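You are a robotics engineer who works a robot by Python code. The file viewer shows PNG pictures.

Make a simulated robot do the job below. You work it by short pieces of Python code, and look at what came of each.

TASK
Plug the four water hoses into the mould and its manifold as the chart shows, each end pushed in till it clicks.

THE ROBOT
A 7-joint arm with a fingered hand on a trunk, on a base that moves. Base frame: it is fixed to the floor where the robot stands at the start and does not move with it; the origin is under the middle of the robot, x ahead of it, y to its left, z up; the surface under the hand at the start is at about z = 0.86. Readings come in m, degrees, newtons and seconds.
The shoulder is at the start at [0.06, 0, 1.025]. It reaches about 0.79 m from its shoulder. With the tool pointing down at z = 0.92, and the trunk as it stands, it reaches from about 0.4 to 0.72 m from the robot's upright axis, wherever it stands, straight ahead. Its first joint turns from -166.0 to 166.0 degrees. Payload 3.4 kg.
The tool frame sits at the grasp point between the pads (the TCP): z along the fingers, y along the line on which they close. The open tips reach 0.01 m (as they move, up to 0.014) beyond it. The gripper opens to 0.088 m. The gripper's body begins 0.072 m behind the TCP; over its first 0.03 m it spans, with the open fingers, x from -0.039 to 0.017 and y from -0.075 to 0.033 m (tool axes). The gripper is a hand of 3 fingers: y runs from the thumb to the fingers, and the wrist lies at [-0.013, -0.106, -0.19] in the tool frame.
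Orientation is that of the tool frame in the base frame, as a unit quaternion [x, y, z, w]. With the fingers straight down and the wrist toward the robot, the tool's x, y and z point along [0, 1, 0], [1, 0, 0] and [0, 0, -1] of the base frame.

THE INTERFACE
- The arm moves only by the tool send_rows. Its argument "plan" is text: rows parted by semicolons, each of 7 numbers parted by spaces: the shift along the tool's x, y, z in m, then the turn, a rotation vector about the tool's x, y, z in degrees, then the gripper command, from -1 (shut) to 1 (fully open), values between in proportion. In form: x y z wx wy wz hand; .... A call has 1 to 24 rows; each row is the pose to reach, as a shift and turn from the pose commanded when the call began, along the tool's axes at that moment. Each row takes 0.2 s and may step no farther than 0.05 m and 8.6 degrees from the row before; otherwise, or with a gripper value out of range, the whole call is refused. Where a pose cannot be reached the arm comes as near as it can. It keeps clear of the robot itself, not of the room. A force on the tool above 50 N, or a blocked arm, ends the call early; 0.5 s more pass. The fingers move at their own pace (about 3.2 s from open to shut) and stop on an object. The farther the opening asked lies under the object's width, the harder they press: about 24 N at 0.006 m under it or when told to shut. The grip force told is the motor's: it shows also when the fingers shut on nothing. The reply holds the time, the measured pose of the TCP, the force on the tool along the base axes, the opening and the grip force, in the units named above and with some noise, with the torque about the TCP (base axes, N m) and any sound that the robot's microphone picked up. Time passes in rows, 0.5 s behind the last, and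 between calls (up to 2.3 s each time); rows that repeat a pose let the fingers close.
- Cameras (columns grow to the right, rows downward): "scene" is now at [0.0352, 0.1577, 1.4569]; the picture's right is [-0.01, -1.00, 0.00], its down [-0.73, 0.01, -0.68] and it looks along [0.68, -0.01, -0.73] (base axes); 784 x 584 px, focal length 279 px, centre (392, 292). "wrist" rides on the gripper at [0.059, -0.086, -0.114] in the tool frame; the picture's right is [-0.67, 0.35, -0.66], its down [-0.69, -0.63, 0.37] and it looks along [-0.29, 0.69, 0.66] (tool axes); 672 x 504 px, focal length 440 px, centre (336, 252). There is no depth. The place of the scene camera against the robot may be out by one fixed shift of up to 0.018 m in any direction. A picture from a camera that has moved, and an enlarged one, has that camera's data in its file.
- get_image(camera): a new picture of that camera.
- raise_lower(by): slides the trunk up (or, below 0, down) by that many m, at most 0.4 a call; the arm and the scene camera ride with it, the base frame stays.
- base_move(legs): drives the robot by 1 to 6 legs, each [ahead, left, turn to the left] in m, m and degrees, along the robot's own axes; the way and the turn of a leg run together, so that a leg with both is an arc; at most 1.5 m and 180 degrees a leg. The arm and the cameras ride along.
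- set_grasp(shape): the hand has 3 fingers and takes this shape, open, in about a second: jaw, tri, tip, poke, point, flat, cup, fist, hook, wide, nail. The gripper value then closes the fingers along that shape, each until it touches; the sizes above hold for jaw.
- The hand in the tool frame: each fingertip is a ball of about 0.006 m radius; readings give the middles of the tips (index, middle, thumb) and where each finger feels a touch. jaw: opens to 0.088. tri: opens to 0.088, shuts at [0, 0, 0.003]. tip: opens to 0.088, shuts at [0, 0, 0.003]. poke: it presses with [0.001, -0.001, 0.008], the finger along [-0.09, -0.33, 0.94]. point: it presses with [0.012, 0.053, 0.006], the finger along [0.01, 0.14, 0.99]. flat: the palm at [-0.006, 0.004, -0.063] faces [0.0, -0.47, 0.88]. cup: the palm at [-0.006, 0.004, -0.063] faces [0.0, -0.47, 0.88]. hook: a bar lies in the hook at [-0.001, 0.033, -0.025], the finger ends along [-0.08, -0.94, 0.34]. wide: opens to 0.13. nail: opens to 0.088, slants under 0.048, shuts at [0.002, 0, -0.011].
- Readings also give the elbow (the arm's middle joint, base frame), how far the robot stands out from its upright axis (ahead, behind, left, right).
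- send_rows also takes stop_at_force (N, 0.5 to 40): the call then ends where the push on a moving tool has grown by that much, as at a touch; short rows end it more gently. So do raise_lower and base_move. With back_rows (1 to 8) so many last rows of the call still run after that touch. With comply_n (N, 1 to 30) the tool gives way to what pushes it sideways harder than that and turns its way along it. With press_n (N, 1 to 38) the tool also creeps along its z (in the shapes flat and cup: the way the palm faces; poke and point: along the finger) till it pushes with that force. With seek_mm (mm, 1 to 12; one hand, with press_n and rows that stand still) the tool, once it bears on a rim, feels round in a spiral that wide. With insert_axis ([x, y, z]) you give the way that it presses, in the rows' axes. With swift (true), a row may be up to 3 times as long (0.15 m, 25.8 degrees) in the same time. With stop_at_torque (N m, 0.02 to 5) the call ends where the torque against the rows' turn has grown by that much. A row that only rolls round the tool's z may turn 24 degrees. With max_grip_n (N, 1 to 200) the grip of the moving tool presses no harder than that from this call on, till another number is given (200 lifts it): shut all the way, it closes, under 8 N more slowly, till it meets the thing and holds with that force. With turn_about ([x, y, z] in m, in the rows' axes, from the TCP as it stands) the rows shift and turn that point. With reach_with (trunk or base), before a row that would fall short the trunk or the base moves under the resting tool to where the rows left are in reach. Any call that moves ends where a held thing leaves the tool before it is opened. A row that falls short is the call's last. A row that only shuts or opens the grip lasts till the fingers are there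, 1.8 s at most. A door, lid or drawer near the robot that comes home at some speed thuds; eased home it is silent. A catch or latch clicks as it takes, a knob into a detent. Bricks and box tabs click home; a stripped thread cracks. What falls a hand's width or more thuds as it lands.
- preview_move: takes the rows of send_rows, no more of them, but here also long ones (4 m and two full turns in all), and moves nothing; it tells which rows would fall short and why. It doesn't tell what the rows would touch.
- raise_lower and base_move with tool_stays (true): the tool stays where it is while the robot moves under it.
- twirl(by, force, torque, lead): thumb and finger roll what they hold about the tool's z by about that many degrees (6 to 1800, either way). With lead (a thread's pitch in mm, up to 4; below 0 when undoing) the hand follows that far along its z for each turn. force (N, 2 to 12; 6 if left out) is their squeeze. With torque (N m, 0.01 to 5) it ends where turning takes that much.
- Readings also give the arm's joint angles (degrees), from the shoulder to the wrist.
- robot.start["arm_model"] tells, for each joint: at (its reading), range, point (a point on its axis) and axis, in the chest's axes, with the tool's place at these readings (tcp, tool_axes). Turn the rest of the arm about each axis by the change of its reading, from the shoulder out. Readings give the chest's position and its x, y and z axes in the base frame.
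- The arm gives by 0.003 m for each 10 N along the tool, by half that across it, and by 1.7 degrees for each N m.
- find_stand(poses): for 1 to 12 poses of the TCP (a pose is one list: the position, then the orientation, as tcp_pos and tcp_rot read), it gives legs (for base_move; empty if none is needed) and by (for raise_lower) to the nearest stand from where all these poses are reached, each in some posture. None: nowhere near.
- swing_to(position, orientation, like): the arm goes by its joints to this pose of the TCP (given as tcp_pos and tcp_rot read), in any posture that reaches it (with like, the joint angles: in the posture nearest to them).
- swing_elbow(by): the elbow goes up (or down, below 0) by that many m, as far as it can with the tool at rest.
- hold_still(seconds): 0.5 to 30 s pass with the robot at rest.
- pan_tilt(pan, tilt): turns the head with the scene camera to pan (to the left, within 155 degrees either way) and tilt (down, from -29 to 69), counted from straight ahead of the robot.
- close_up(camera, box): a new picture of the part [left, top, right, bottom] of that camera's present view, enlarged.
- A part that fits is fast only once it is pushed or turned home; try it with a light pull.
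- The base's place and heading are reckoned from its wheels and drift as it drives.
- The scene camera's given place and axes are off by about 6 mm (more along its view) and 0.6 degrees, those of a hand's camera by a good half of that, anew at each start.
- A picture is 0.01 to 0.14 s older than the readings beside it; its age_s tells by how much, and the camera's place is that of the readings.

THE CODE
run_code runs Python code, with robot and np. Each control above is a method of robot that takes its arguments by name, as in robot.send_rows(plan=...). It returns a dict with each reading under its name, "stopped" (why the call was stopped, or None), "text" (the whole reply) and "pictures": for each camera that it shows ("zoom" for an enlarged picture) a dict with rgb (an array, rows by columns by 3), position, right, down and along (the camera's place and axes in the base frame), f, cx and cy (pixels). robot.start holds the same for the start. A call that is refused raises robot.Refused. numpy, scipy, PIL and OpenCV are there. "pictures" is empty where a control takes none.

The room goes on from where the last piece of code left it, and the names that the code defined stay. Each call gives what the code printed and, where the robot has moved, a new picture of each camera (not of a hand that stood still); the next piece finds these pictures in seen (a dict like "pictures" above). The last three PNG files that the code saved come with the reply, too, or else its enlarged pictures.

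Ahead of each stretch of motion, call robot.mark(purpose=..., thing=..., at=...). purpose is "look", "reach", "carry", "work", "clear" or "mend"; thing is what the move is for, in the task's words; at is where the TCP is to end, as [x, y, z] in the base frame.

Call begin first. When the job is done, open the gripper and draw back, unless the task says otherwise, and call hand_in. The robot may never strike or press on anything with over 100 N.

Request:
begin()

```text
The code runs in /workdir/runs/start0.
time: 0.0
tcp_pos: [0.4634, 0.0218, 1.3015]
tcp_rot: [0.707, 0.708, 0.0, 0.001]
force: [-0.3, 0.0, 0.3]
wrist_torque: [-0.03, -0.01, -0.03]
gripper_width: 0.0876
grip_force: 0.2
shape: jaw
fingertips: [[0.0044, 0.0487, 0.0018], [-0.0081, 0.0503, 0.0033], [0.0001, -0.0502, 0.0012]]
joint angles: [-6.4, 8.2, -6.4, 45.0, 0.7, 89.8, 0.6]
elbow: [0.1298, 0.006, 1.2773]
trunk travel left (down, up): [-0.498, 0.092]
robot x, y, heading: [0.0011, -0.0007, 0.1]
stands out: [0.528, 0.245, 0.237, 0.237]
chest position: [0.0, 0.0007, 1.0249]
chest axes: [[1.0, 0.0, 0.0004], [0.0, 1.0, -0.0006], [-0.0004, 0.0006, 1.0]]
head pan, tilt: [-0.7, 47.1]
at 0 s; pictures: scene, wrist
```

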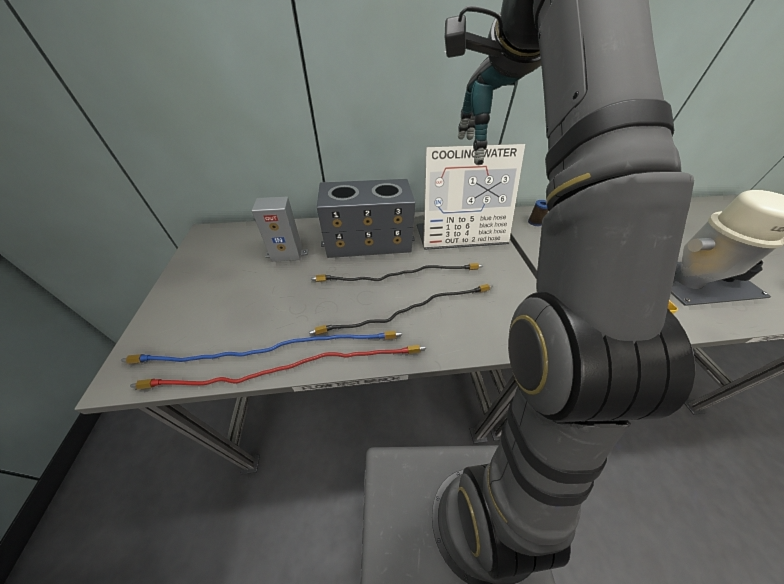

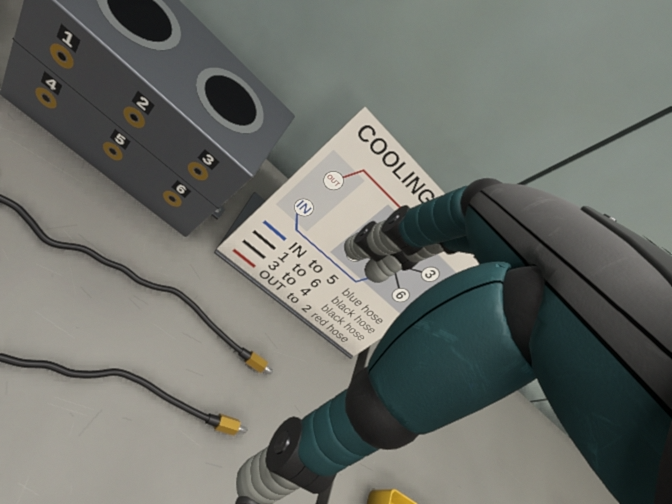

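```python
import numpy as np, json
from PIL import Image
print(robot.start.keys())
print(robot.start['arm_model'])
for k,v in robot.start['pictures'].items():
    print(k,{a:(b if a!='rgb' else b.shape) for a,b in v.items()})
def save(p,name): Image.fromarray(p['rgb']).save(name)
r=robot.close_up(camera='scene',box=[410,135,540,255]); save(r['pictures']['zoom'],'a.png')
print(r['text'])
r=robot.close_up(camera='scene',box=[240,160,430,280]); save(r['pictures']['zoom'],'b.png')
r=robot.close_up(camera='scene',box=[100,240,510,420]); save(r['pictures']['zoom'],'c.png')
print({a:(b if a!='rgb' else b.shape) for a,b in r['pictures']['zoom'].items()})
```

```text
dict_keys(['stopped', 'text', 'time', 'tcp_pos', 'tcp_rot', 'force', 'wrist_torque', 'gripper_width', 'grip_force', 'shape', 'fingertips', 'joint angles', 'elbow', 'trunk travel left (down, up)', 'robot x, y, heading', 'stands out', 'chest position', 'chest axes', 'head pan, tilt', 'pictures', 'arm_model'])
{'at': [-6.44, 8.25, -6.39, 44.99, 0.66, 89.81, 0.64], 'range': [[-164.0, 164.0], [-84.0, 118.0], [-147.0, 147.0], [2.0, 147.0], [-164.0, 164.0], [-115.0, 115.0], [-172.0, 172.0]], 'point': [[0.0603, -0.0005, -0.1532], [0.0604, -0.0006, 0.0003], [0.0716, 0.0006, 0.0776], [0.1315, 0.0035, 0.2531], [0.1906, 0.0049, 0.3401], [0.3597, 0.0072, 0.4666], [0.4019, 0.0072, 0.4106]], 'axis': [[-0.0004, 0.0006, -1.0], [-0.1122, 0.9937, 0.0006], [0.1429, 0.0155, 0.9896], [-0.002, 0.9999, -0.0154], [0.8008, 0.0108, 0.5989], [-0.0089, 0.9999, -0.0062], [0.6016, 0.0004, -0.7988]], 'slides': [False, False, False, False, False, False, False], 'tcp': [0.4656, 0.02, 0.2767], 'tool_axes': [[0.0, 1.0, 0.0005], [1.0, 0.0, -0.0002], [-0.0002, 0.0005, -1.0]]}
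scene {'position': array([0.0352, 0.1577, 1.4569]), 'right': array([-1.150e-02, -9.999e-01,  6.000e-04]), 'down': array([-0.7324,  0.0081, -0.6808]), 'along': array([ 0.6808, -0.0083, -0.7325]), 'f': 279.2, 'cx': 392.0, 'cy': 292.0, 'age_s': 0.027, 'rgb': (584, 784, 3)}
wrist {'position': array([0.3791, 0.0809, 1.4126]), 'right': array([ 0.348 , -0.6701,  0.6556]), 'down': array([-0.6291, -0.6855, -0.3666]), 'along': array([ 0.695 , -0.2849, -0.6602]), 'f': 439.8, 'cx': 336.0, 'cy': 252.0, 'age_s': 0.046, 'rgb': (504, 672, 3)}
4.87 times; it has an f, cx and cy of its own
{'position': array([0.0352, 0.1577, 1.4569]), 'right': array([-1.150e-02, -9.999e-01,  6.000e-04]), 'down': array([-0.7324,  0.0081, -0.6808]), 'along': array([ 0.6808, -0.0083, -0.7325]), 'f': 534.0, 'cx': 558.4, 'cy': 219.3, 'age_s': 0.027, 'rgb': (584, 784, 3)}
at 0 s; pictures: a.png, b.png, c.png
```

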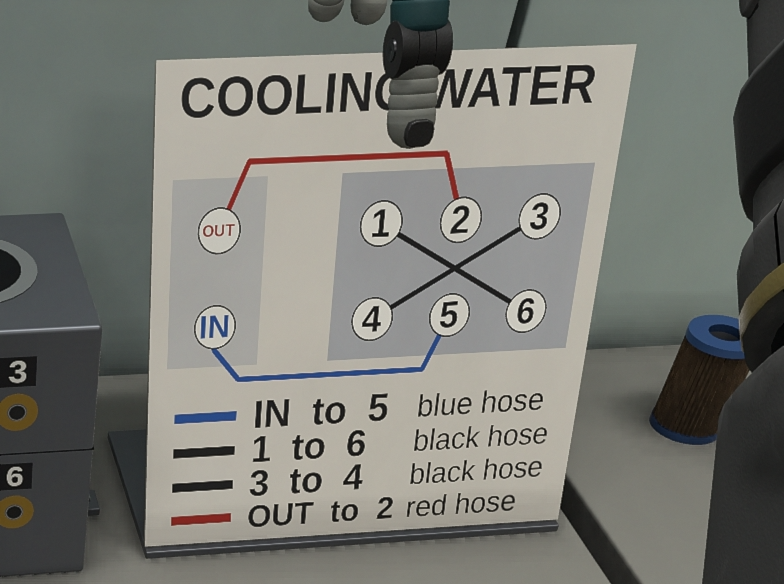

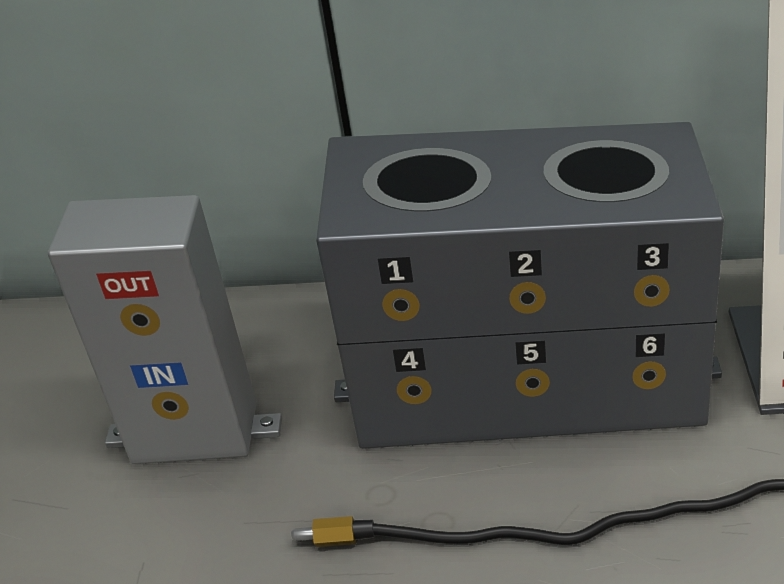

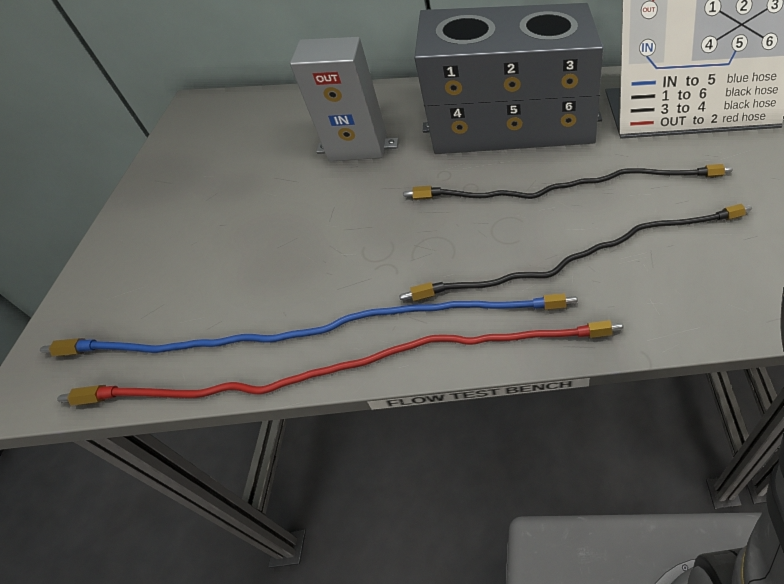

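```python
from scipy.spatial.transform import Rotation as Rot
import cv2
def ray(p,u,v):
    d=np.array(p['along'])+np.array(p['right'])*(u-p['cx'])/p['f']+np.array(p['down'])*(v-p['cy'])/p['f']
    return np.array(p['position']),d/np.linalg.norm(d)
def onz(p,u,v,z):
    o,d=ray(p,u,v); return o+d*(z-o[2])/d[2]
def proj(p,X):
    d=np.array(X)-p['position']; z=d@p['along']
    return np.array([p['cx']+p['f']*(d@p['right'])/z,p['cy']+p['f']*(d@p['down'])/z])
def tri(obs):
    A=np.zeros((3,3));b=np.zeros(3)
    rs=[ray(*o) for o in obs]
    for o,d in rs:
        M=np.eye(3)-np.outer(d,d);A+=M;b+=M@o
    X=np.linalg.solve(A,b)
    return X,[float(np.linalg.norm(np.cross(X-o,d))) for o,d in rs]
def zoom(cam,c,w,name=None):
    W,H=(784,584) if cam=='scene' else (672,504)
    h=w*H/W
    x0=int(round(min(max(c[0]-w/2,0),W-w)));y0=int(round(min(max(c[1]-h/2,0),H-h)))
    p=robot.close_up(camera=cam,box=[x0,y0,int(x0+w),int(round(y0+h))])['pictures']['zoom']
    if name: save(p,name)
    return p
np.set_printoptions(precision=4,suppress=True,linewidth=150)
S0=robot.start['pictures']['scene'];W0=robot.start['pictures']['wrist']
ends={'k1L':(320,278),'k1R':(475,267),'k2L':(319,331),'k2R':(485,289),'bL':(133,359),'bR':(392,335),'rL':(143,384),'rR':(415,349)}
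Z0={k:zoom('scene',c,130) for k,c in ends.items()}
def crop(p,c,w,h,s=1):
    x0=int(c[0]-w/2);y0=int(c[1]-h/2)
    im=Image.fromarray(p['rgb']).crop((x0,y0,x0+w,y0+h)).resize((int(w*s),int(h*s)),Image.BICUBIC)
    return im
m=Image.new('RGB',(1200,1200))
for i,k in enumerate(Z0):
    m.paste(crop(Z0[k],(392,292),300,150,2),((i%2)*600,(i//2)*300))
m.save('a.png')
Wz1=zoom('wrist',(245,395),160,'b.png')
Wz2=zoom('wrist',(140,125),290,'c.png')
```

```text
at 0 s; pictures: a.png, b.png, c.png
```

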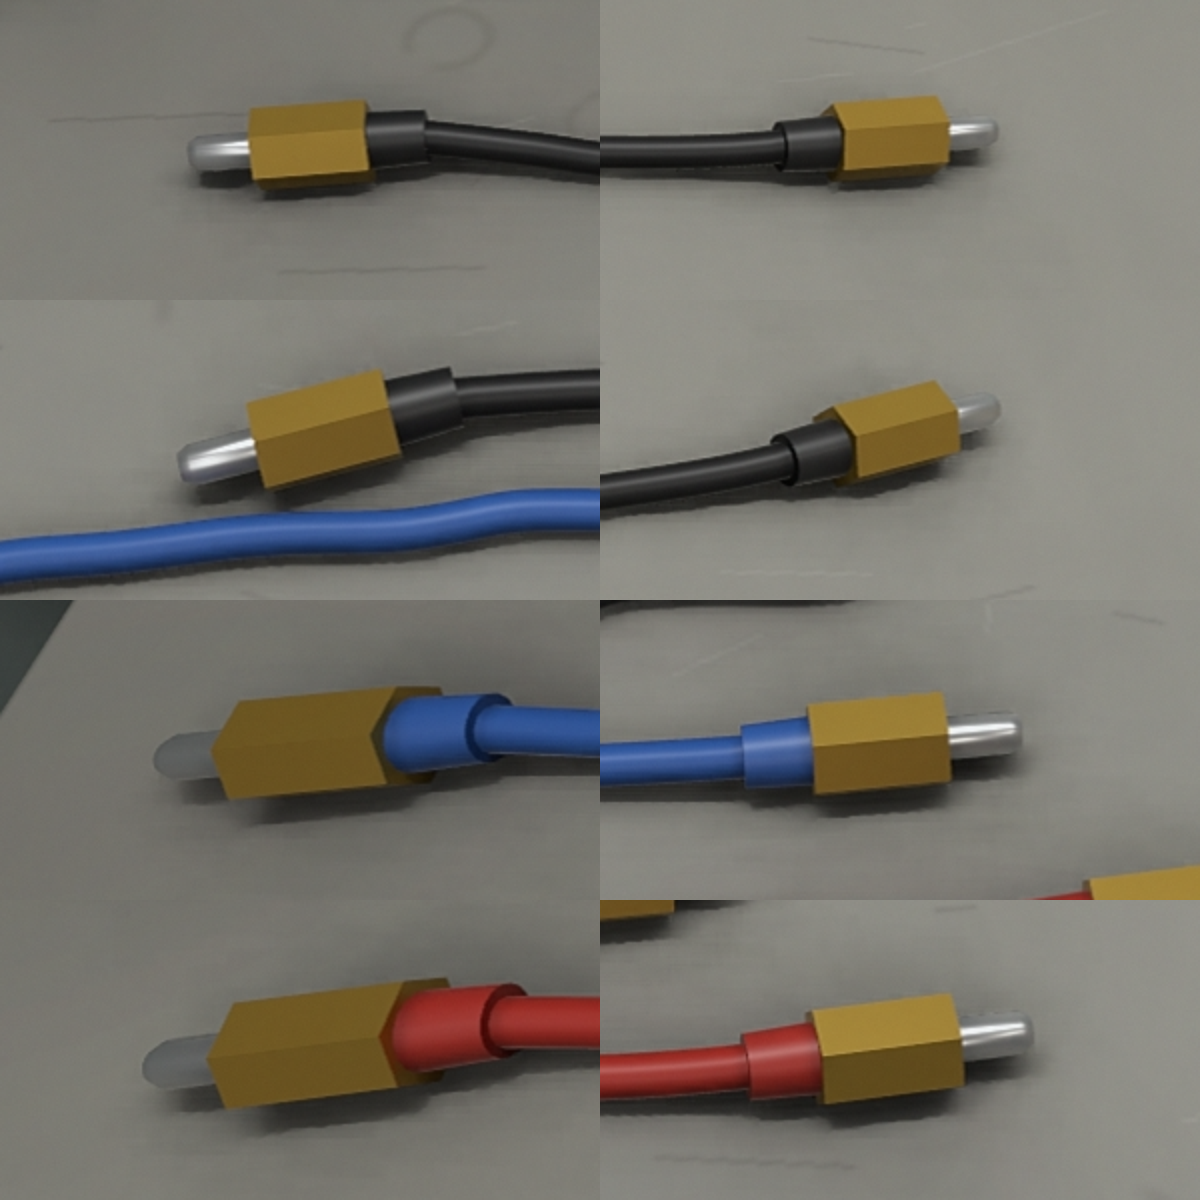

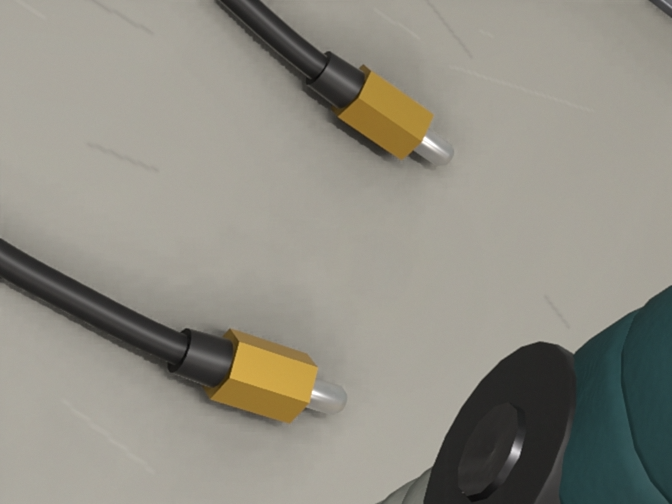

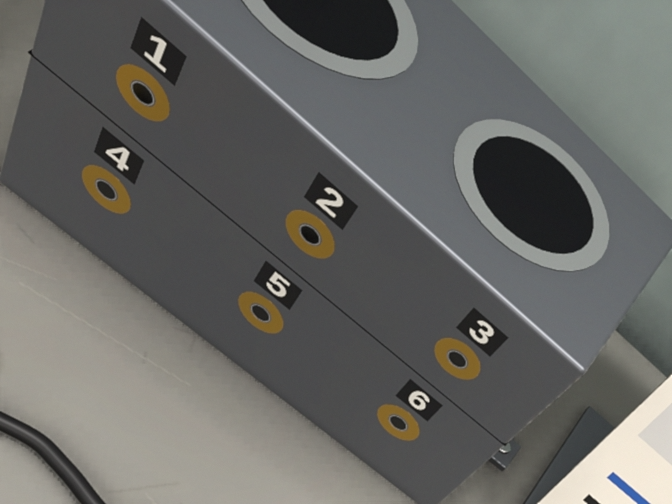

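```python
Sp=robot.close_up(camera='scene',box=[240,160,430,280])['pictures']['zoom']
def brassmask(rgb):
    hsv=cv2.cvtColor(np.ascontiguousarray(rgb),cv2.COLOR_RGB2HSV)
    return ((hsv[...,0]>12)&(hsv[...,0]<30)&(hsv[...,1]>105)&(hsv[...,2]>45)).astype(np.uint8)
def ring(p,c,rad=40):
    m=brassmask(p['rgb'])
    cs,_=cv2.findContours(m,cv2.RETR_EXTERNAL,cv2.CHAIN_APPROX_NONE)
    best=None
    for k in cs:
        if len(k)<20: continue
        e=cv2.fitEllipse(k); d=np.hypot(e[0][0]-c[0],e[0][1]-c[1])
        if d<rad and (best is None or d<best[0]): best=(d,e)
    e=best[1]
    return np.array(e[0])+0.5,e[1]
sp={'1':(401,305),'2':(527,298),'3':(651,291),'4':(414,390),'5':(532,383),'6':(649,376),'OUT':(140,320),'IN':(170,405)}
wp={'1':(143,92),'2':(310,234),'3':(457,358),'4':(106,189),'5':(261,313),'6':(398,422)}
SP={k:ring(Sp,c) for k,c in sp.items()};WP={k:ring(Wz2,c) for k,c in wp.items()}
for k in wp:
    X,e=tri([(Sp,*SP[k][0]),(Wz2,*WP[k][0])]);print(k,X,e,SP[k][1],WP[k][1], WP[k][1][1]/Wz2['f']*((X-Wz2['position'])@Wz2['along']))
def mz(i,x,y): return (392-150+(x-(i%2)*600)/2,292-75+(y-(i//2)*300)/2)
print('k1R tip',tri([(Z0['k1R'],*mz(1,998,131)),(Wz1,451,159)]))
print('k2R tip',tri([(Z0['k2R'],*mz(3,999,406)),(Wz1,346,402)]))
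for n,c in {'mouldBL':(360,447),'mouldBR':(708,425),'manBL':(131,462),'manBR':(247,456),'manBRback':(254,400)}.items(): print(n,onz(Sp,*c,0.86))
for c in [(75,410),(510,367),(191,218)]: print(onz(S0,*c,0.86))
pts={'k1L':[(188,153),(250,149),(368,140),(428,136)],'k1R':[(998,131),(945,135),(835,142),(780,146)],'k2L':[(178,468),(255,447),(392,414),(458,398)],'k2R':[(999,406),(948,420),(838,448),(782,461)],
'bL':[(155,758),(240,747),(412,733),(495,726)],'bR':[(1022,733),(947,739),(812,750),(743,757)],'rL':[(145,1070),(235,1055),(420,1032),(505,1021)],'rR':[(1034,1031),(960,1040),(818,1057),(745,1067)]}
for i,k in enumerate(pts):
    P=np.array([onz(Z0[k],*mz(i,*c),0.869) for c in pts[k]])
    d=P[0]-P[3]
    print(k,'centre',(P[1]+P[2])/2,'yaw',np.degrees(np.arctan2(d[1],d[0])).round(1),np.linalg.norm(np.diff(P,axis=0),axis=1))
```

```text
1 [0.7456 0.3013 0.9843] [0.01215137017032233, 0.012151370170322489] (30.78354835510254, 36.050758361816406) (35.91155242919922, 68.181884765625) 0.03182965617535793
2 [0.7489 0.2094 0.9891] [0.012369810757253318, 0.01236981075725335] (30.545137405395508, 35.11389923095703) (34.01348876953125, 58.20358657836914) 0.028619454633887927
3 [0.7483 0.1198 0.9971] [0.012368119573441066, 0.012368119573441081] (29.791603088378906, 34.81883239746094) (32.10337448120117, 51.172393798828125) 0.026162251523168385
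4 [0.7418 0.3004 0.9121] [0.012591864649526902, 0.01259186464952689] (26.89495277404785, 33.64081573486328) (29.671268463134766, 60.45268630981445) 0.030915056285711787
5 [0.7457 0.2093 0.9172] [0.012711280121631169, 0.012711280121631127] (26.66047477722168, 32.787254333496094) (28.30424690246582, 52.51762390136719) 0.02816425420907289
6 [0.7472 0.1202 0.9244] [0.012567084044238714, 0.012567084044238714] (26.18864631652832, 32.59491729736328) (26.656784057617188, 46.887630462646484) 0.02614480152576208
k1R tip (array([ 0.6624, -0.1346,  0.8969]), [0.01036546920785478, 0.01036546920785494])
k2R tip (array([ 0.5824, -0.1448,  0.8931]), [0.009822461564823887, 0.009822461564823866])
mouldBL [0.7472 0.3625 0.86  ]
mouldBR [0.7719 0.083  0.86  ]
manBL [0.7309 0.5401 0.86  ]
manBR [0.7372 0.4504 0.86  ]
manBRback [0.8087 0.4597 0.86  ]
[0.2599 0.8186 0.86  ]
[ 0.3478 -0.1219  0.86  ]
[0.9894 0.9241 0.86  ]
k1L centre [0.6414 0.3651 0.869 ] yaw 95.3 [0.0153 0.0291 0.0149]
k1R centre [ 0.6879 -0.1083  0.869 ] yaw -84.9 [0.0143 0.0294 0.0147]
k2L centre [0.4516 0.3338 0.869 ] yaw 107.1 [0.0161 0.0288 0.0141]
k2R centre [ 0.5939 -0.1183  0.869 ] yaw -72.6 [0.0144 0.0302 0.015 ]
bL centre [0.3743 0.7572 0.869 ] yaw 95.8 [0.0152 0.0318 0.0154]
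bR centre [0.4339 0.157  0.869 ] yaw -84.8 [0.0158 0.0283 0.0144]
rL centre [0.3114 0.6968 0.869 ] yaw 98.2 [0.0149 0.0314 0.0145]
rR centre [0.392  0.0999 0.869 ] yaw -82.6 [0.0152 0.0289 0.0148]
at 0 s; pictures: 015_zoom.png
```

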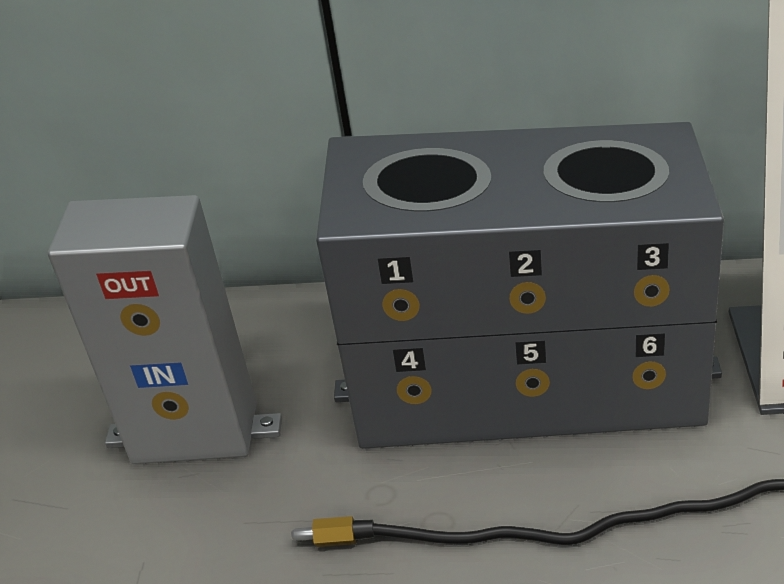

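```python
H1=robot.close_up(camera='scene',box=[380,0,620,180])['pictures']['zoom'];save(H1,'a.png')
H2=zoom('scene',(475,120),130,'b.png')
H3=zoom('wrist',(420,240),220,'c.png')
R0=Rot.from_quat(robot.start['tcp_rot']).as_matrix();p0=np.array(robot.start['tcp_pos'])
for t in robot.start['fingertips']: print(proj(H2,p0+R0@np.array(t)),proj(H3,p0+R0@np.array(t)),proj(W0,p0+R0@np.array(t)))
print(proj(H1,W0['position']),H1['f'],(W0['position']-H1['position'])@H1['along'])
print([m for m in dir(robot) if not m.startswith('_')])
```

```text
[372.1872 396.4518] [145.0377 251.3947] [357.4884 240.3109]
[417.0485 400.1868] [199.9623 310.2463] [375.4695 259.5776]
[484.2632 552.9487] [-180.7887  992.4945] [250.8199 482.9308]
[288.468 193.565] 906.0 0.26721430999999995
['Refused', 'start']
at 0 s; pictures: a.png, b.png, c.png
```

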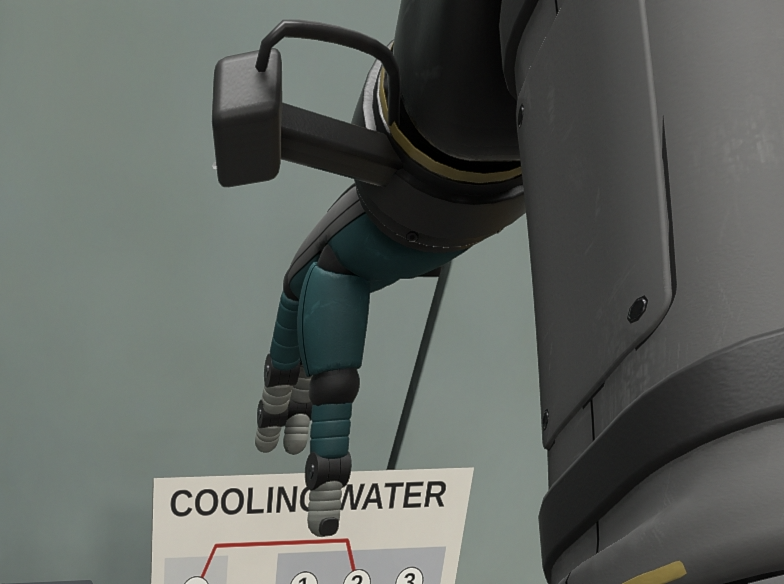

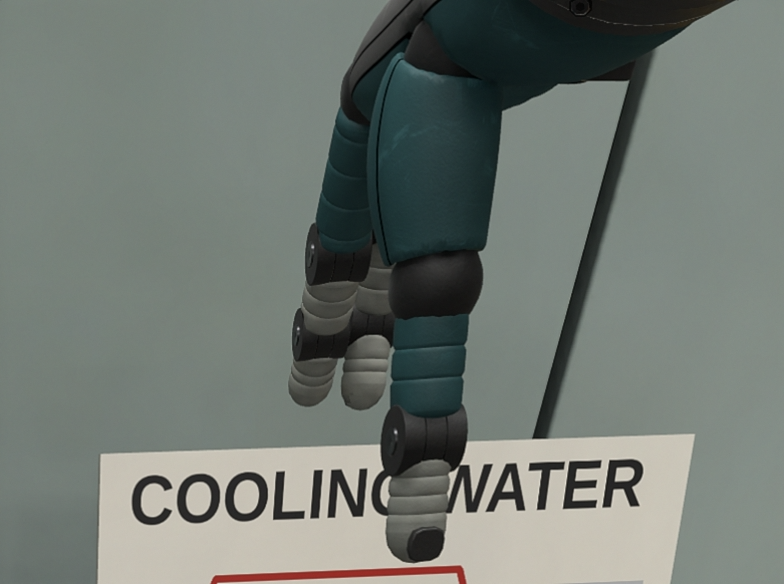

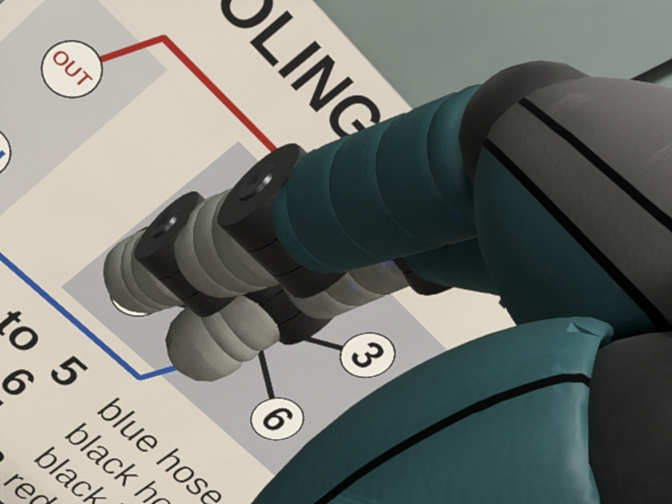

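```python
from scipy.optimize import least_squares
def cam(p,kind,stand):
    c={k:np.array(p[k],float) for k in ['position','right','down','along']}
    c.update(f=p['f'],cx=p['cx'],cy=p['cy'],kind=kind,stand=stand,rgb=p['rgb']);return c
PAR={'wt':(np.zeros(3),np.array([.003,.003,.004])),'wr':(np.zeros(3),np.radians([.35]*3)),
     'st':(np.zeros(3),np.array([.011]*3)),'sr':(np.zeros(3),np.radians([.6]*3)),
     'mould':(np.array([.76,.2,np.radians(5),.92,.07,.09]),np.array([.1,.1,.2,.05,.03,.03])),
     'man':(np.array([0.,.28]),np.array([.003,.05])),
     'table':(np.array([.86]),np.array([.004]))}
X={k:v[0].copy() for k,v in PAR.items()}
OBS=[]   # (cam, point or name or fn, uv, sigma_px)
EXTRA=[]
def Rz(a): c,s=np.cos(a),np.sin(a);return np.array([[c,-s,0],[s,c,0],[0,0,1.]])
STANDS={0:np.zeros(3)}
def s2w(X,s):
    if s==0: return np.eye(3),np.zeros(3)
    e=X['stand%d'%s];R=Rz(e[2]);c=STANDS[s]
    return R,c-R@c+np.array([e[0],e[1],0])
def fix(c,X_=None,world=True):
    X_=X if X_ is None else X_
    k=c['kind'][0];M=np.stack([c['right'],c['down'],c['along']],1)
    pos=c['position']+M@X_[k+'t'];M=M@Rot.from_rotvec(X_[k+'r']).as_matrix()
    if world:
        R,t=s2w(X_,c['stand']);pos=R@pos+t;M=R@M
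    o=dict(c);o.update(position=pos,right=M[:,0],down=M[:,1],along=M[:,2]);return o
GRID={'1':(1,1),'2':(0,1),'3':(-1,1),'4':(1,0),'5':(0,0),'6':(-1,0)}
def port(n,X_=None):
    X_=X if X_ is None else X_
    m=X_['mould'];R=Rz(m[2])
    if n in GRID: l=np.array([0,GRID[n][0]*m[5],GRID[n][1]*m[4]])
    else: l=np.array([X_['man'][0],X_['man'][1],m[4]*(n=='OUT')])
    return np.array([m[0],m[1],m[3]])+R@l
def pt(q,X_):
    if isinstance(q,str): return X_[q] if q in X_ else port(q,X_)
    if callable(q): return q(X_)
    return q
def solve(verbose=True):
    global X
    ks=list(PAR);sz=[len(PAR[k][0]) for k in ks]
    def un(v):
        o={};i=0
        for k,n in zip(ks,sz): o[k]=PAR[k][0]+v[i:i+n]*PAR[k][1];i+=n
        return o
    def res(v):
        X_=un(v);r=[v];cache={}
        for c,q,uv,s in OBS:
            if id(c) not in cache: cache[id(c)]=fix(c,X_)
            r.append((proj(cache[id(c)],pt(q,X_))-uv)/s)
        for f in EXTRA: r.append(np.atleast_1d(f(X_)))
        return np.concatenate(r)
    v0=np.concatenate([(X.get(k,PAR[k][0])-PAR[k][0])/PAR[k][1] for k in ks])
    s=least_squares(res,v0,loss='soft_l1',f_scale=2.);X=un(s.x)
    sd=np.sqrt(np.diag(np.linalg.inv(s.jac.T@s.jac)));i=0
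    for k,n in zip(ks,sz):
        if verbose and not k.startswith('p_'): print(k,X[k],'+-',sd[i:i+n]*PAR[k][1])
        i+=n
    r=s.fun[len(v0):];print('rms',np.sqrt(np.mean(r**2)).round(2),'max',np.abs(r).max().round(2),np.abs(r).argmax()//2,len(OBS))
    return r
cSp=cam(Sp,'scene',0);cW2=cam(Wz2,'wrist',0);cW1=cam(Wz1,'wrist',0);cH2=cam(H2,'scene',0);cH3=cam(H3,'wrist',0);cW0=cam(W0,'wrist',0)
cZ0={k:cam(v,'scene',0) for k,v in Z0.items()}
for k in SP: OBS.append((cSp,k,SP[k][0],0.7))
for k in WP: OBS.append((cW2,k,WP[k][0],0.7))
ft=[p0+R0@np.array(t) for t in robot.start['fingertips']]
for P,uv in zip(ft,[(310,386),(364,387),(416,534)]): OBS.append((cH2,P,np.array(uv),6))
for P,uv in zip(ft,[(138,275),(205,343)]): OBS.append((cH3,P,np.array(uv),9))
def addpt(name,init,obs,s=1.5,ztab=None):
    PAR[name]=(np.array(init,float),np.ones(3)*.3)
    for c,uv in obs: OBS.append((c,name,np.array(uv,float),s))
    if ztab is not None: EXTRA.append(lambda X_,n=name,z=ztab:(X_[n][2]-X_['table'][0]-z)/0.001)
addpt('p_k1R',[.68,-.14,.87],[(cZ0['k1R'],mz(1,996,131)),(cW1,(450,158))],2,.0095)
addpt('p_k2R',[.6,-.14,.87],[(cZ0['k2R'],mz(3,996,407)),(cW1,(344,402))],2,.0095)
cCh=cam(robot.close_up(camera='scene',box=[410,135,540,255])['pictures']['zoom'],'scene',0)
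addpt('p_cTL',[.8,.05,1.1],[(cCh,(156,60)),(cW0,(365.5,107))],1.5)
addpt('p_cOUT',[.8,.05,1.],[(cCh,(219,230.5)),(cW0,(334,180.5))],1.)
addpt('p_cIN',[.8,.05,1.],[(cCh,(215,327)),(cW0,(303.5,207))],1.)
addpt('p_c6',[.8,-.1,1.],[(cCh,(525.5,311)),(cW0,(401,295))],1.)
addpt('p_mTR',[.77,.08,1.04],[(cSp,(722,218)),(cW2,(584,370))],1.5)
r=solve()
for k in list(GRID)+['IN','OUT']: print(k,port(k))
for k in X:
    if k.startswith('p_'):print(k,X[k])
E={}
for i,k in enumerate(pts):
    P=np.array([onz(fix(cZ0[k]),*mz(i,*c),X['table'][0]+.0095) for c in pts[k]])
    d=P[0]-P[3];E[k]=((P[1]+P[2])/2,np.degrees(np.arctan2(d[1],d[0])))
    print(k,E[k],np.linalg.norm(np.diff(P,axis=0),axis=1))
for n,c in {'mouldBL':(360,447),'mouldBR':(708,425),'manBL':(131,462),'manBR':(247,456)}.items(): print(n,onz(fix(cSp),*c,X['table'][0]))
for c in [(147,556),(557,530)]: print('chart',onz(fix(cCh),*c,X['table'][0]))
```

```text
wt [-0.0004 -0.0031 -0.0017] +- [0.0011 0.0013 0.0033]
wr [ 0.0036  0.003  -0.0019] +- [0.0049 0.0036 0.0043]
st [0.0112 0.003  0.0015] +- [0.003  0.0036 0.0045]
sr [-0.0018  0.0114 -0.0027] +- [0.005  0.0043 0.0043]
mould [0.7449 0.2002 0.1012 0.9172 0.0745 0.0893] +- [0.0044 0.0025 0.0061 0.0045 0.0008 0.0009]
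man [0.0003 0.268 ] +- [0.0011 0.0025]
table [0.8603] +- [0.0038]
rms 0.27 max 0.95 15 33
1 [0.7359 0.289  0.9917]
2 [0.7449 0.2002 0.9917]
3 [0.754  0.1113 0.9917]
4 [0.7359 0.289  0.9172]
5 [0.7449 0.2002 0.9172]
6 [0.754  0.1113 0.9172]
IN [0.7182 0.4668 0.9172]
OUT [0.7182 0.4668 0.9917]
p_k1R [ 0.6839 -0.1564  0.8698]
p_k2R [ 0.5964 -0.1648  0.8698]
p_cTL [0.883  0.029  1.1483]
p_cOUT [ 0.854  -0.0166  1.0583]
p_cIN [ 0.8316 -0.018   1.005 ]
p_c6 [ 0.8549 -0.2268  1.0036]
p_mTR [0.7612 0.0638 1.0448]
k1L (array([0.6327, 0.3419, 0.8698]), np.float64(95.53780297322778)) [0.015  0.0287 0.0147]
k1R (array([ 0.6811, -0.1281,  0.8698]), np.float64(-84.60931925954765)) [0.0143 0.0294 0.0147]
k2L (array([0.4456, 0.3123, 0.8698]), np.float64(107.16439760400587)) [0.0159 0.0285 0.0139]
k2R (array([ 0.5878, -0.1377,  0.8698]), np.float64(-72.56788049576983)) [0.0144 0.0303 0.015 ]
bL (array([0.3691, 0.7274, 0.8698]), np.float64(95.83234055563238)) [0.0148 0.0309 0.015 ]
bR (array([0.4283, 0.1376, 0.8698]), np.float64(-84.7203859954518)) [0.0157 0.0281 0.0143]
rL (array([0.3074, 0.6691, 0.8698]), np.float64(98.20002522842925)) [0.0145 0.0307 0.0142]
rR (array([0.3867, 0.0811, 0.8698]), np.float64(-82.5783503186063)) [0.0151 0.0288 0.0148]
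mouldBL [0.7378 0.3388 0.8603]
mouldBR [0.7639 0.062  0.8603]
manBL [0.7206 0.5135 0.8603]
manBR [0.7273 0.4254 0.8603]
chart [0.7796 0.0167 0.8603]
chart [ 0.8079 -0.2793  0.8603]
at 0 s; pictures: 019_zoom.png
```

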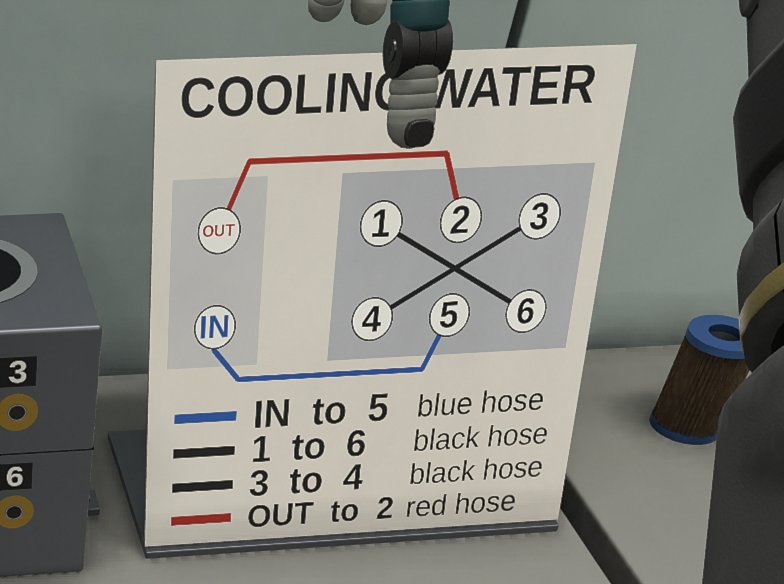

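```python
AM=robot.start['arm_model'];qa=np.array(AM['at']);QR=np.array(AM['range']);AP=np.array(AM['point']);AA=np.array(AM['axis']);AA/=np.linalg.norm(AA,axis=1)[:,None]
def fk(q):
    R=np.eye(3);t=np.zeros(3);J=[]
    for i in range(7):
        J.append((R@AP[i]+t,R@AA[i]))
        Ri=cv2.Rodrigues(AA[i]*np.radians(q[i]-qa[i]))[0]
        t=R@(AP[i]-Ri@AP[i])+t;R=R@Ri
    return R@np.array(AM['tcp'])+t,R@np.array(AM['tool_axes']).T,J
def ik(p,R,q0,it=60):
    q=np.array(q0,float)
    for _ in range(it):
        pp,RR,J=fk(q);e=np.r_[p-pp,0.25*Rot.from_matrix(R@RR.T).as_rotvec()]
        if np.linalg.norm(e)<2e-4: break
        Jm=np.array([np.r_[np.cross(a,pp-o),0.25*a] for o,a in J]).T
        dq=np.degrees(Jm.T@np.linalg.solve(Jm@Jm.T+1e-4*np.eye(6),e));m=np.abs(dq).max()
        q=np.clip(q+dq*min(1,10/m),QR[:,0],QR[:,1])
    return q,np.linalg.norm(e),J
UP=np.array([0,0,1.])
def dirv(yaw): return np.array([np.cos(np.radians(yaw)),np.sin(np.radians(yaw)),0])
def gR(yaw,s,al,roll=0):
    n=dirv(yaw);a=np.radians(al)
    z=n*np.sin(a)-UP*np.cos(a);x=s*(n*np.cos(a)+UP*np.sin(a))
    return Rot.from_rotvec(n*np.radians(roll)*s).as_matrix()@np.stack([x,np.cross(z,x),z],1)
def tochest(p,R,st):
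    B=Rz(np.radians(st[2]));return B.T@(p-np.array([st[0],st[1],st[3]])),B.T@R
def track(p,R,st,q0,n=8):
    p,R=tochest(p,R,st);pa,Ra,_=fk(q0);rv=Rot.from_matrix(R@Ra.T).as_rotvec();q=q0
    for i in range(1,n+1):
        q,e,J=ik(pa+(p-pa)*i/n,Rot.from_rotvec(rv*i/n).as_matrix()@Ra,q,25)
    return q,e,J
my=np.degrees(X['mould'][2])
jobs={'k1L':'4','k2L':'1','bL':'IN','rL':'OUT','bR':'5','k2R':'6','k1R':'3','rR':'2'}
def ev(st,ks,roll=0):
    print('stand',st,'roll',roll)
    for k in ks:
        s=1 if k[-1]=='L' else -1
        q,e,J=track(E[k][0],gR(E[k][1],s,28),st,qa)
        q2,e2,J2=track(port(jobs[k])-0.016*dirv(my),gR(my,s,28,roll),st,q)
        print(' ',k,q.round(),round(e,3),'elb',round(J[3][0][2]+st[3],2),'|',jobs[k],q2.round(),round(e2,3))
ev((0.03,0.42,0,1.025),jobs)
ev((0.06,0.33,0,1.06),jobs,15)
ev((0.07,0.0,0,1.06),jobs,0)
```

```text
stand (0.03, 0.42, 0, 1.025) roll 0
  k1L [ 20.  46.  -4.  79.  62.  48. -60.] 0.0 elb 1.18 | 4 [-29.  73. -75.  63.  46.  44.  73.] 0.0
  k2L [ 13.  28. -30. 115.  69.  66. -93.] 0.0 elb 1.24 | 1 [-27.  67. -79.  57.  44.  53.  72.] 0.0
  bL [ 78. -16. 123. 139. -15. -13.  72.] 0.0 elb 1.27 | IN [134. -65. 118.  63.  14.  51. 105.] 0.0
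  rL [-44. -11.   3. 147.  18. -14.  29.] 0.126 elb 1.29 | OUT [-10.  46.  10.  56. 126. -69. -53.] 0.0
  bR [  -2.   20.  -48.  129.  112.   25. -157.] 0.0 elb 1.26 | 5 [  25.   74.  -31.   22.   76.   87. -140.] 0.071
  k2R [ 50.  78. -14.  20.  51.  48. -99.] 0.055 elb 1.02 | 6 [  35.   74.   -7.   20.   51.   83. -141.] 0.115
  k1R [ 40.  78. -12.  22.  36.  33. -75.] 0.092 elb 1.02 | 3 [  37.   76.    1.    6.   43.   89. -132.] 0.123
  rR [   2.   30.  -60.  124.  104.   43. -154.] 0.0 elb 1.24 | 2 [  26.   73.  -38.   13.   84.   92. -133.] 0.079
stand (0.06, 0.33, 0, 1.06) roll 15
  k1L [ 14.  40.   1.  98.  75.  34. -71.] 0.0 elb 1.24 | 4 [-38.  65. -67.  75.  49.  44.  74.] 0.0
  k2L [  -3.   24.  -34.  133.   83.   57. -103.] 0.0 elb 1.29 | 1 [-38.  60. -72.  70.  46.  54.  75.] 0.0
  bL [ -19.   34.   46.  125. -120.   37.  164.] 0.0 elb 1.26 | IN [ -2.  53.  34.  68. -65.  64. 148.] 0.0
  rL [ 53. -27. 119. 144.   8. -16.  71.] 0.0 elb 1.28 | OUT [127. -60. 114.  63.  28.  61. 103.] 0.0
  bR [ 26.   9.  -6. 147. -13. -21. -33.] 0.002 elb 1.31 | 5 [  20.   73.    2.   22. -149.  -76.   46.] 0.0
  k2R [  46.   65.  -12.   51.   60.   39. -114.] 0.0 elb 1.14 | 6 [  26.   75.   -9.   18.   42.   79. -141.] 0.035
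  k1R [ 38.  82. -13.  18.  33.  36. -69.] 0.018 elb 1.04 | 3 [  28.   70.    2.   16.   30.   84. -135.] 0.043
  rR [ -64.  -23. -115.  146.  -14.  -15.  -61.] 0.0 elb 1.3 | 2 [-155.  -76. -111.   10.  -36.   87. -122.] 0.009
stand (0.07, 0.0, 0, 1.06) roll 0
  k1L [-22.  47.  10.  85.   6.   4.  24.] 0.0 elb 1.21 | 4 [-43.  87. -71.   8.  25.  86. 129.] 0.031
  k2L [ -42.   22.   -5.  130.  149.   19. -116.] 0.0 elb 1.29 | 1 [-40.  78. -29.   7. 164. -90. -53.] 0.036
  bL [-74.  91.  23.   5. -60.  48.  96.] 0.054 elb 1.05 | IN [-50.  84.  15.   9. -60.  85. 141.] 0.12
  rL [-72.  75.  28.  38. -74.  49. 115.] 0.0 elb 1.1 | OUT [-51.  79.  21.   8. -67.  90. 137.] 0.125
  bR [-14.  19.  35. 137. -83.  54. 101.] 0.0 elb 1.3 | 5 [   1.   59.   20.   54. -152.  -46.   65.] 0.0
  k2R [ 25.  26.  10. 120.  10. -11. -56.] 0.0 elb 1.28 | 6 [ 27.  74.  68.  53. -27.  52. -99.] 0.0
  k1R [-11.  43. -24.  94. -24.   4.   8.] 0.0 elb 1.23 | 3 [ 26.  72.  77.  47. -35.  62. -93.] 0.0
  rR [ 20.   7.  65. 147. -88.  48. 105.] 0.065 elb 1.32 | 2 [  -8.   52.    3.   49. -140.  -57.   68.] 0.0
at 0 s; pictures: none, as the robot has not moved
```

```python
ST=dict(robot.start);STAND=0;GRIP=1.0
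def upd(r,show=True):
    global ST
    ST=r
    if show:
        skip=('trunk travel','stands out','chest axes','head pan','shape','pictures','elbow')
        print('\n'.join(l for l in r['text'].splitlines() if not l.startswith(skip)));print('--')
    return r
def pose(r=None):
    r=ST if r is None else r
    return np.array(r['tcp_pos'],float),Rot.from_quat(r['tcp_rot']).as_matrix()
def gv(w): return 2*w/0.088-1
def rows(P,Rs,G):
    p,R=pose();out=[]
    for a,B,g in zip(P,Rs,G):
        d=R.T@(a-p);w=np.degrees(Rot.from_matrix(R.T@B).as_rotvec())
        out.append('%.5f %.5f %.5f %.3f %.3f %.3f %.3f'%(*d,*w,g))
    return '; '.join(out)
def bez(C,t):
    C=[np.array(c,float) for c in C]
    while len(C)>1: C=[a+(b-a)*t for a,b in zip(C[:-1],C[1:])]
    return C[0]
def ease(t,a=0.25):
    v=1/(1-a)
    return v*t*t/(2*a) if t<a else (1-v*(1-t)**2/(2*a) if t>1-a else v*(t-a/2))
def path(p1,R1=None,ctrl=(),g=None,step=0.035,astep=7.,rspan=(0,1),nmin=2):
    p,R=pose();R1=R if R1 is None else R1;g=GRIP if g is None else g
    rv=Rot.from_matrix(R1@R.T).as_rotvec();C=[p,*ctrl,p1]
    for n in range(nmin,25):
        T=[ease(i/n) for i in range(n+1)]
        P=[bez(C,t) for t in T];U=[np.clip((t-rspan[0])/(rspan[1]-rspan[0]),0,1) for t in T]
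        ds=np.linalg.norm(np.diff(P,axis=0),axis=1).max();da=np.diff(U).max()*np.degrees(np.linalg.norm(rv))
        if ds<=step and da<=astep: break
    assert ds<0.0495 and da<8.5,(ds,da)
    return rows(P[1:],[Rot.from_rotvec(rv*u).as_matrix()@R for u in U[1:]],[g]*n),g
def go(p1,R1=None,ctrl=(),g=None,step=0.035,astep=7.,rspan=(0,1),nmin=2,show=True,**kw):
    global GRIP
    pl,g=path(p1,R1,ctrl,g,step,astep,rspan,nmin);r=robot.send_rows(plan=pl,**kw);GRIP=g
    return upd(r,show)
def prev(*a,**k):
    pl,g=path(*a,**k);print(pl.count(';')+1,'rows:',robot.preview_move(plan=pl)['text'])
ev((0.04,0.37,0,1.025),['k1L','k2L','bL'],10)
robot.mark(purpose='reach',thing='left end of the far black hose',at=[0.503,0.392,1.30])
r=upd(robot.base_move(legs=[[0.04,0.37,0]]))
print(r['pictures'].keys())
```

```text
stand (0.04, 0.37, 0, 1.025) roll 10
  k1L [ 16.  40.  -2.  89.  65.  41. -61.] 0.0 elb 1.2 | 4 [-31.  65. -67.  66.  42.  47.  76.] 0.0
  k2L [  5.  22. -31. 124.  72.  60. -94.] 0.0 elb 1.26 | 1 [-30.  61. -72.  59.  41.  57.  76.] 0.0
  bL [  -5.   23.   53.  131. -117.   28.  160.] 0.0 elb 1.26 | IN [  0.  53.  34.  62. -67.  68. 141.] 0.0
time: 2.7
tcp_pos: [0.5021, 0.3974, 1.3017]
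tcp_rot: [0.705, 0.709, 0.0, 0.001]
force: [-0.3, 0.5, 0.5]
wrist_torque: [-0.04, 0.0, 0.01]
gripper_width: 0.0878
grip_force: 0.0
fingertips: [[0.0044, 0.0487, 0.0018], [-0.0081, 0.0503, 0.0033], [0.0001, -0.0502, 0.0012]]
joint angles: [-6.5, 8.1, -6.4, 45.3, 0.5, 89.7, 0.7]
robot x, y, heading: [0.0366, 0.3764, 0.4]
chest position: [0.0371, 0.3744, 1.0245]
--
dict_keys([])
at 3 s; pictures: scene, wrist
```

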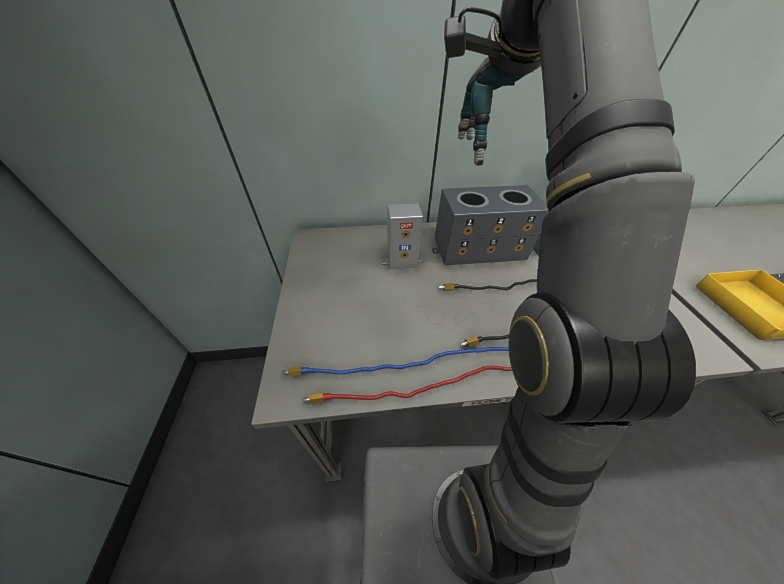

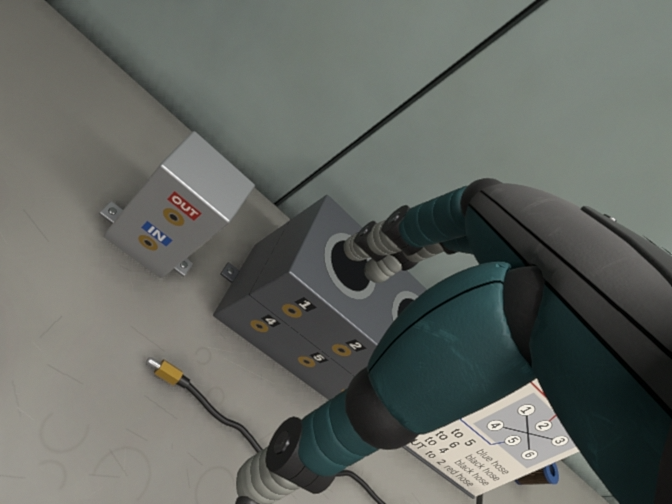

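```python
from PIL import ImageDraw
def newstand():
    global STAND
    prevs=STAND;STAND+=1;b=ST['robot x, y, heading'];STANDS[STAND]=np.array([b[0],b[1],0.])
    PAR['stand%d'%STAND]=(np.zeros(3),np.array([.008,.008,.015]));X['stand%d'%STAND]=X.get('stand%d'%prevs,np.zeros(3)).copy()
newstand()
def w2s(P): R,t=s2w(X,STAND);return R.T@(np.array(P)-t)
def yaws(y): return y-np.degrees(X['stand%d'%STAND][2])
def shot(kind): return cam(robot.get_image(camera=kind)['pictures'][kind],kind,STAND)
def zshot(kind,c,w): return cam(zoom(kind,c,w),kind,STAND)
def zat(kind,P,w,world=True):
    c=shot(kind);return zshot(kind,proj(fix(c,world=world),P),w)
RR=0.0125
def ringpts(n,r=RR):
    R=Rz(X['mould'][2]);return [port(n)+R@np.array([0,r*np.cos(a),r*np.sin(a)]) for a in np.linspace(0,2*np.pi,24,endpoint=False)]
def addports(c,tol=0.015,add=True):
    fc=fix(c);m=cv2.morphologyEx(brassmask(cv2.GaussianBlur(c['rgb'],(3,3),0)),cv2.MORPH_OPEN,np.ones((2,2),np.uint8),anchor=(0,0)) if False else brassmask(cv2.GaussianBlur(c['rgb'],(3,3),0))
    cs,_=cv2.findContours(m,cv2.RETR_EXTERNAL,cv2.CHAIN_APPROX_NONE);els=[]
    for k in cs:
        if len(k)<20: continue
        e=cv2.fitEllipse(k);a=np.radians(e[2]);d=k[:,0,:]-np.array(e[0])
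        u=d@np.array([np.cos(a),np.sin(a)])/(e[1][0]/2+1e-6);v=d@np.array([-np.sin(a),np.cos(a)])/(e[1][1]/2+1e-6)
        if np.std(np.hypot(u,v))*e[1][0]/2<0.5+0.004*e[1][0]: els.append(e)
    out={}
    for n in list(GRID)+['IN','OUT']:
        d=(port(n)-fc['position'])@fc['along']
        if d<0.05: continue
        pe=cv2.fitEllipse(np.array([proj(fc,P) for P in ringpts(n)],np.float32));uv0=proj(fc,port(n))
        for e in els:
            off=np.array(e[0])+.5-pe[0]
            if np.linalg.norm(off)<tol*c['f']/d and abs(e[1][1]/pe[1][1]-1)<0.15:
                out[n]=uv0+off;print(' ',c['kind'],n,'off mm',(off*d/c['f']*1000).round(1),'size',((np.array(e[1])+1)/pe[1]).round(3))
                if add: OBS.append((c,n,uv0+off,np.hypot(0.4,c['f']*np.hypot(0.0004,0.0003/d))))
    return out
c1=zshot('scene',(465,235),170);c2=zshot('wrist',(240,295),250)
addports(c1);addports(c2)
r=solve()
c3=zat('wrist',E['k1L'][0],112);c4=zat('scene',E['k1L'][0],130)
save(c3,'a.png');save(c4,'b.png');save(c2,'c.png')
```

```text
scene 1 off mm [-1.9  0.2] size [1.043 1.029]
  scene 2 off mm [-1.8  0.5] size [1.049 1.031]
  scene 3 off mm [-1.6  0.8] size [1.055 1.024]
  scene 4 off mm [-2.   0.3] size [1.048 1.034]
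  scene 5 off mm [-1.8  0.6] size [1.05  1.023]
  scene 6 off mm [-1.6  0.9] size [1.056 1.022]
  scene IN off mm [-2.  -0.2] size [1.011 1.004]
  scene OUT off mm [-1.9 -0.2] size [1.017 1.008]
  wrist 1 off mm [ 2.2 -1.8] size [1.055 1.034]
  wrist 2 off mm [ 2.1 -1.5] size [1.057 1.025]
  wrist 4 off mm [ 2.3 -1.8] size [1.057 1.026]
  wrist 5 off mm [ 2.3 -1.4] size [1.054 1.024]
  wrist IN off mm [ 2.6 -2.1] size [1.015 1.005]
  wrist OUT off mm [ 2.4 -2.1] size [1.022 1.01 ]
wt [-0.0009 -0.0039  0.0004] +- [0.0011 0.0012 0.0031]
wr [0.001  0.0013 0.0009] +- [0.0042 0.0033 0.0035]
st [ 0.0117  0.0033 -0.0018] +- [0.0028 0.0033 0.0042]
sr [-0.0041  0.0114 -0.0049] +- [0.0042 0.0035 0.0036]
mould [0.7487 0.201  0.099  0.9116 0.0754 0.0901] +- [0.0038 0.0022 0.0054 0.0037 0.0007 0.0007]
man [-0.0002  0.2707] +- [0.0006 0.0022]
table [0.8589] +- [0.0036]
stand1 [-0.002  -0.0009  0.0057] +- [0.0019 0.0035 0.0027]
rms 0.73 max 2.62 21 47
at 3 s; pictures: a.png, b.png, c.png
```

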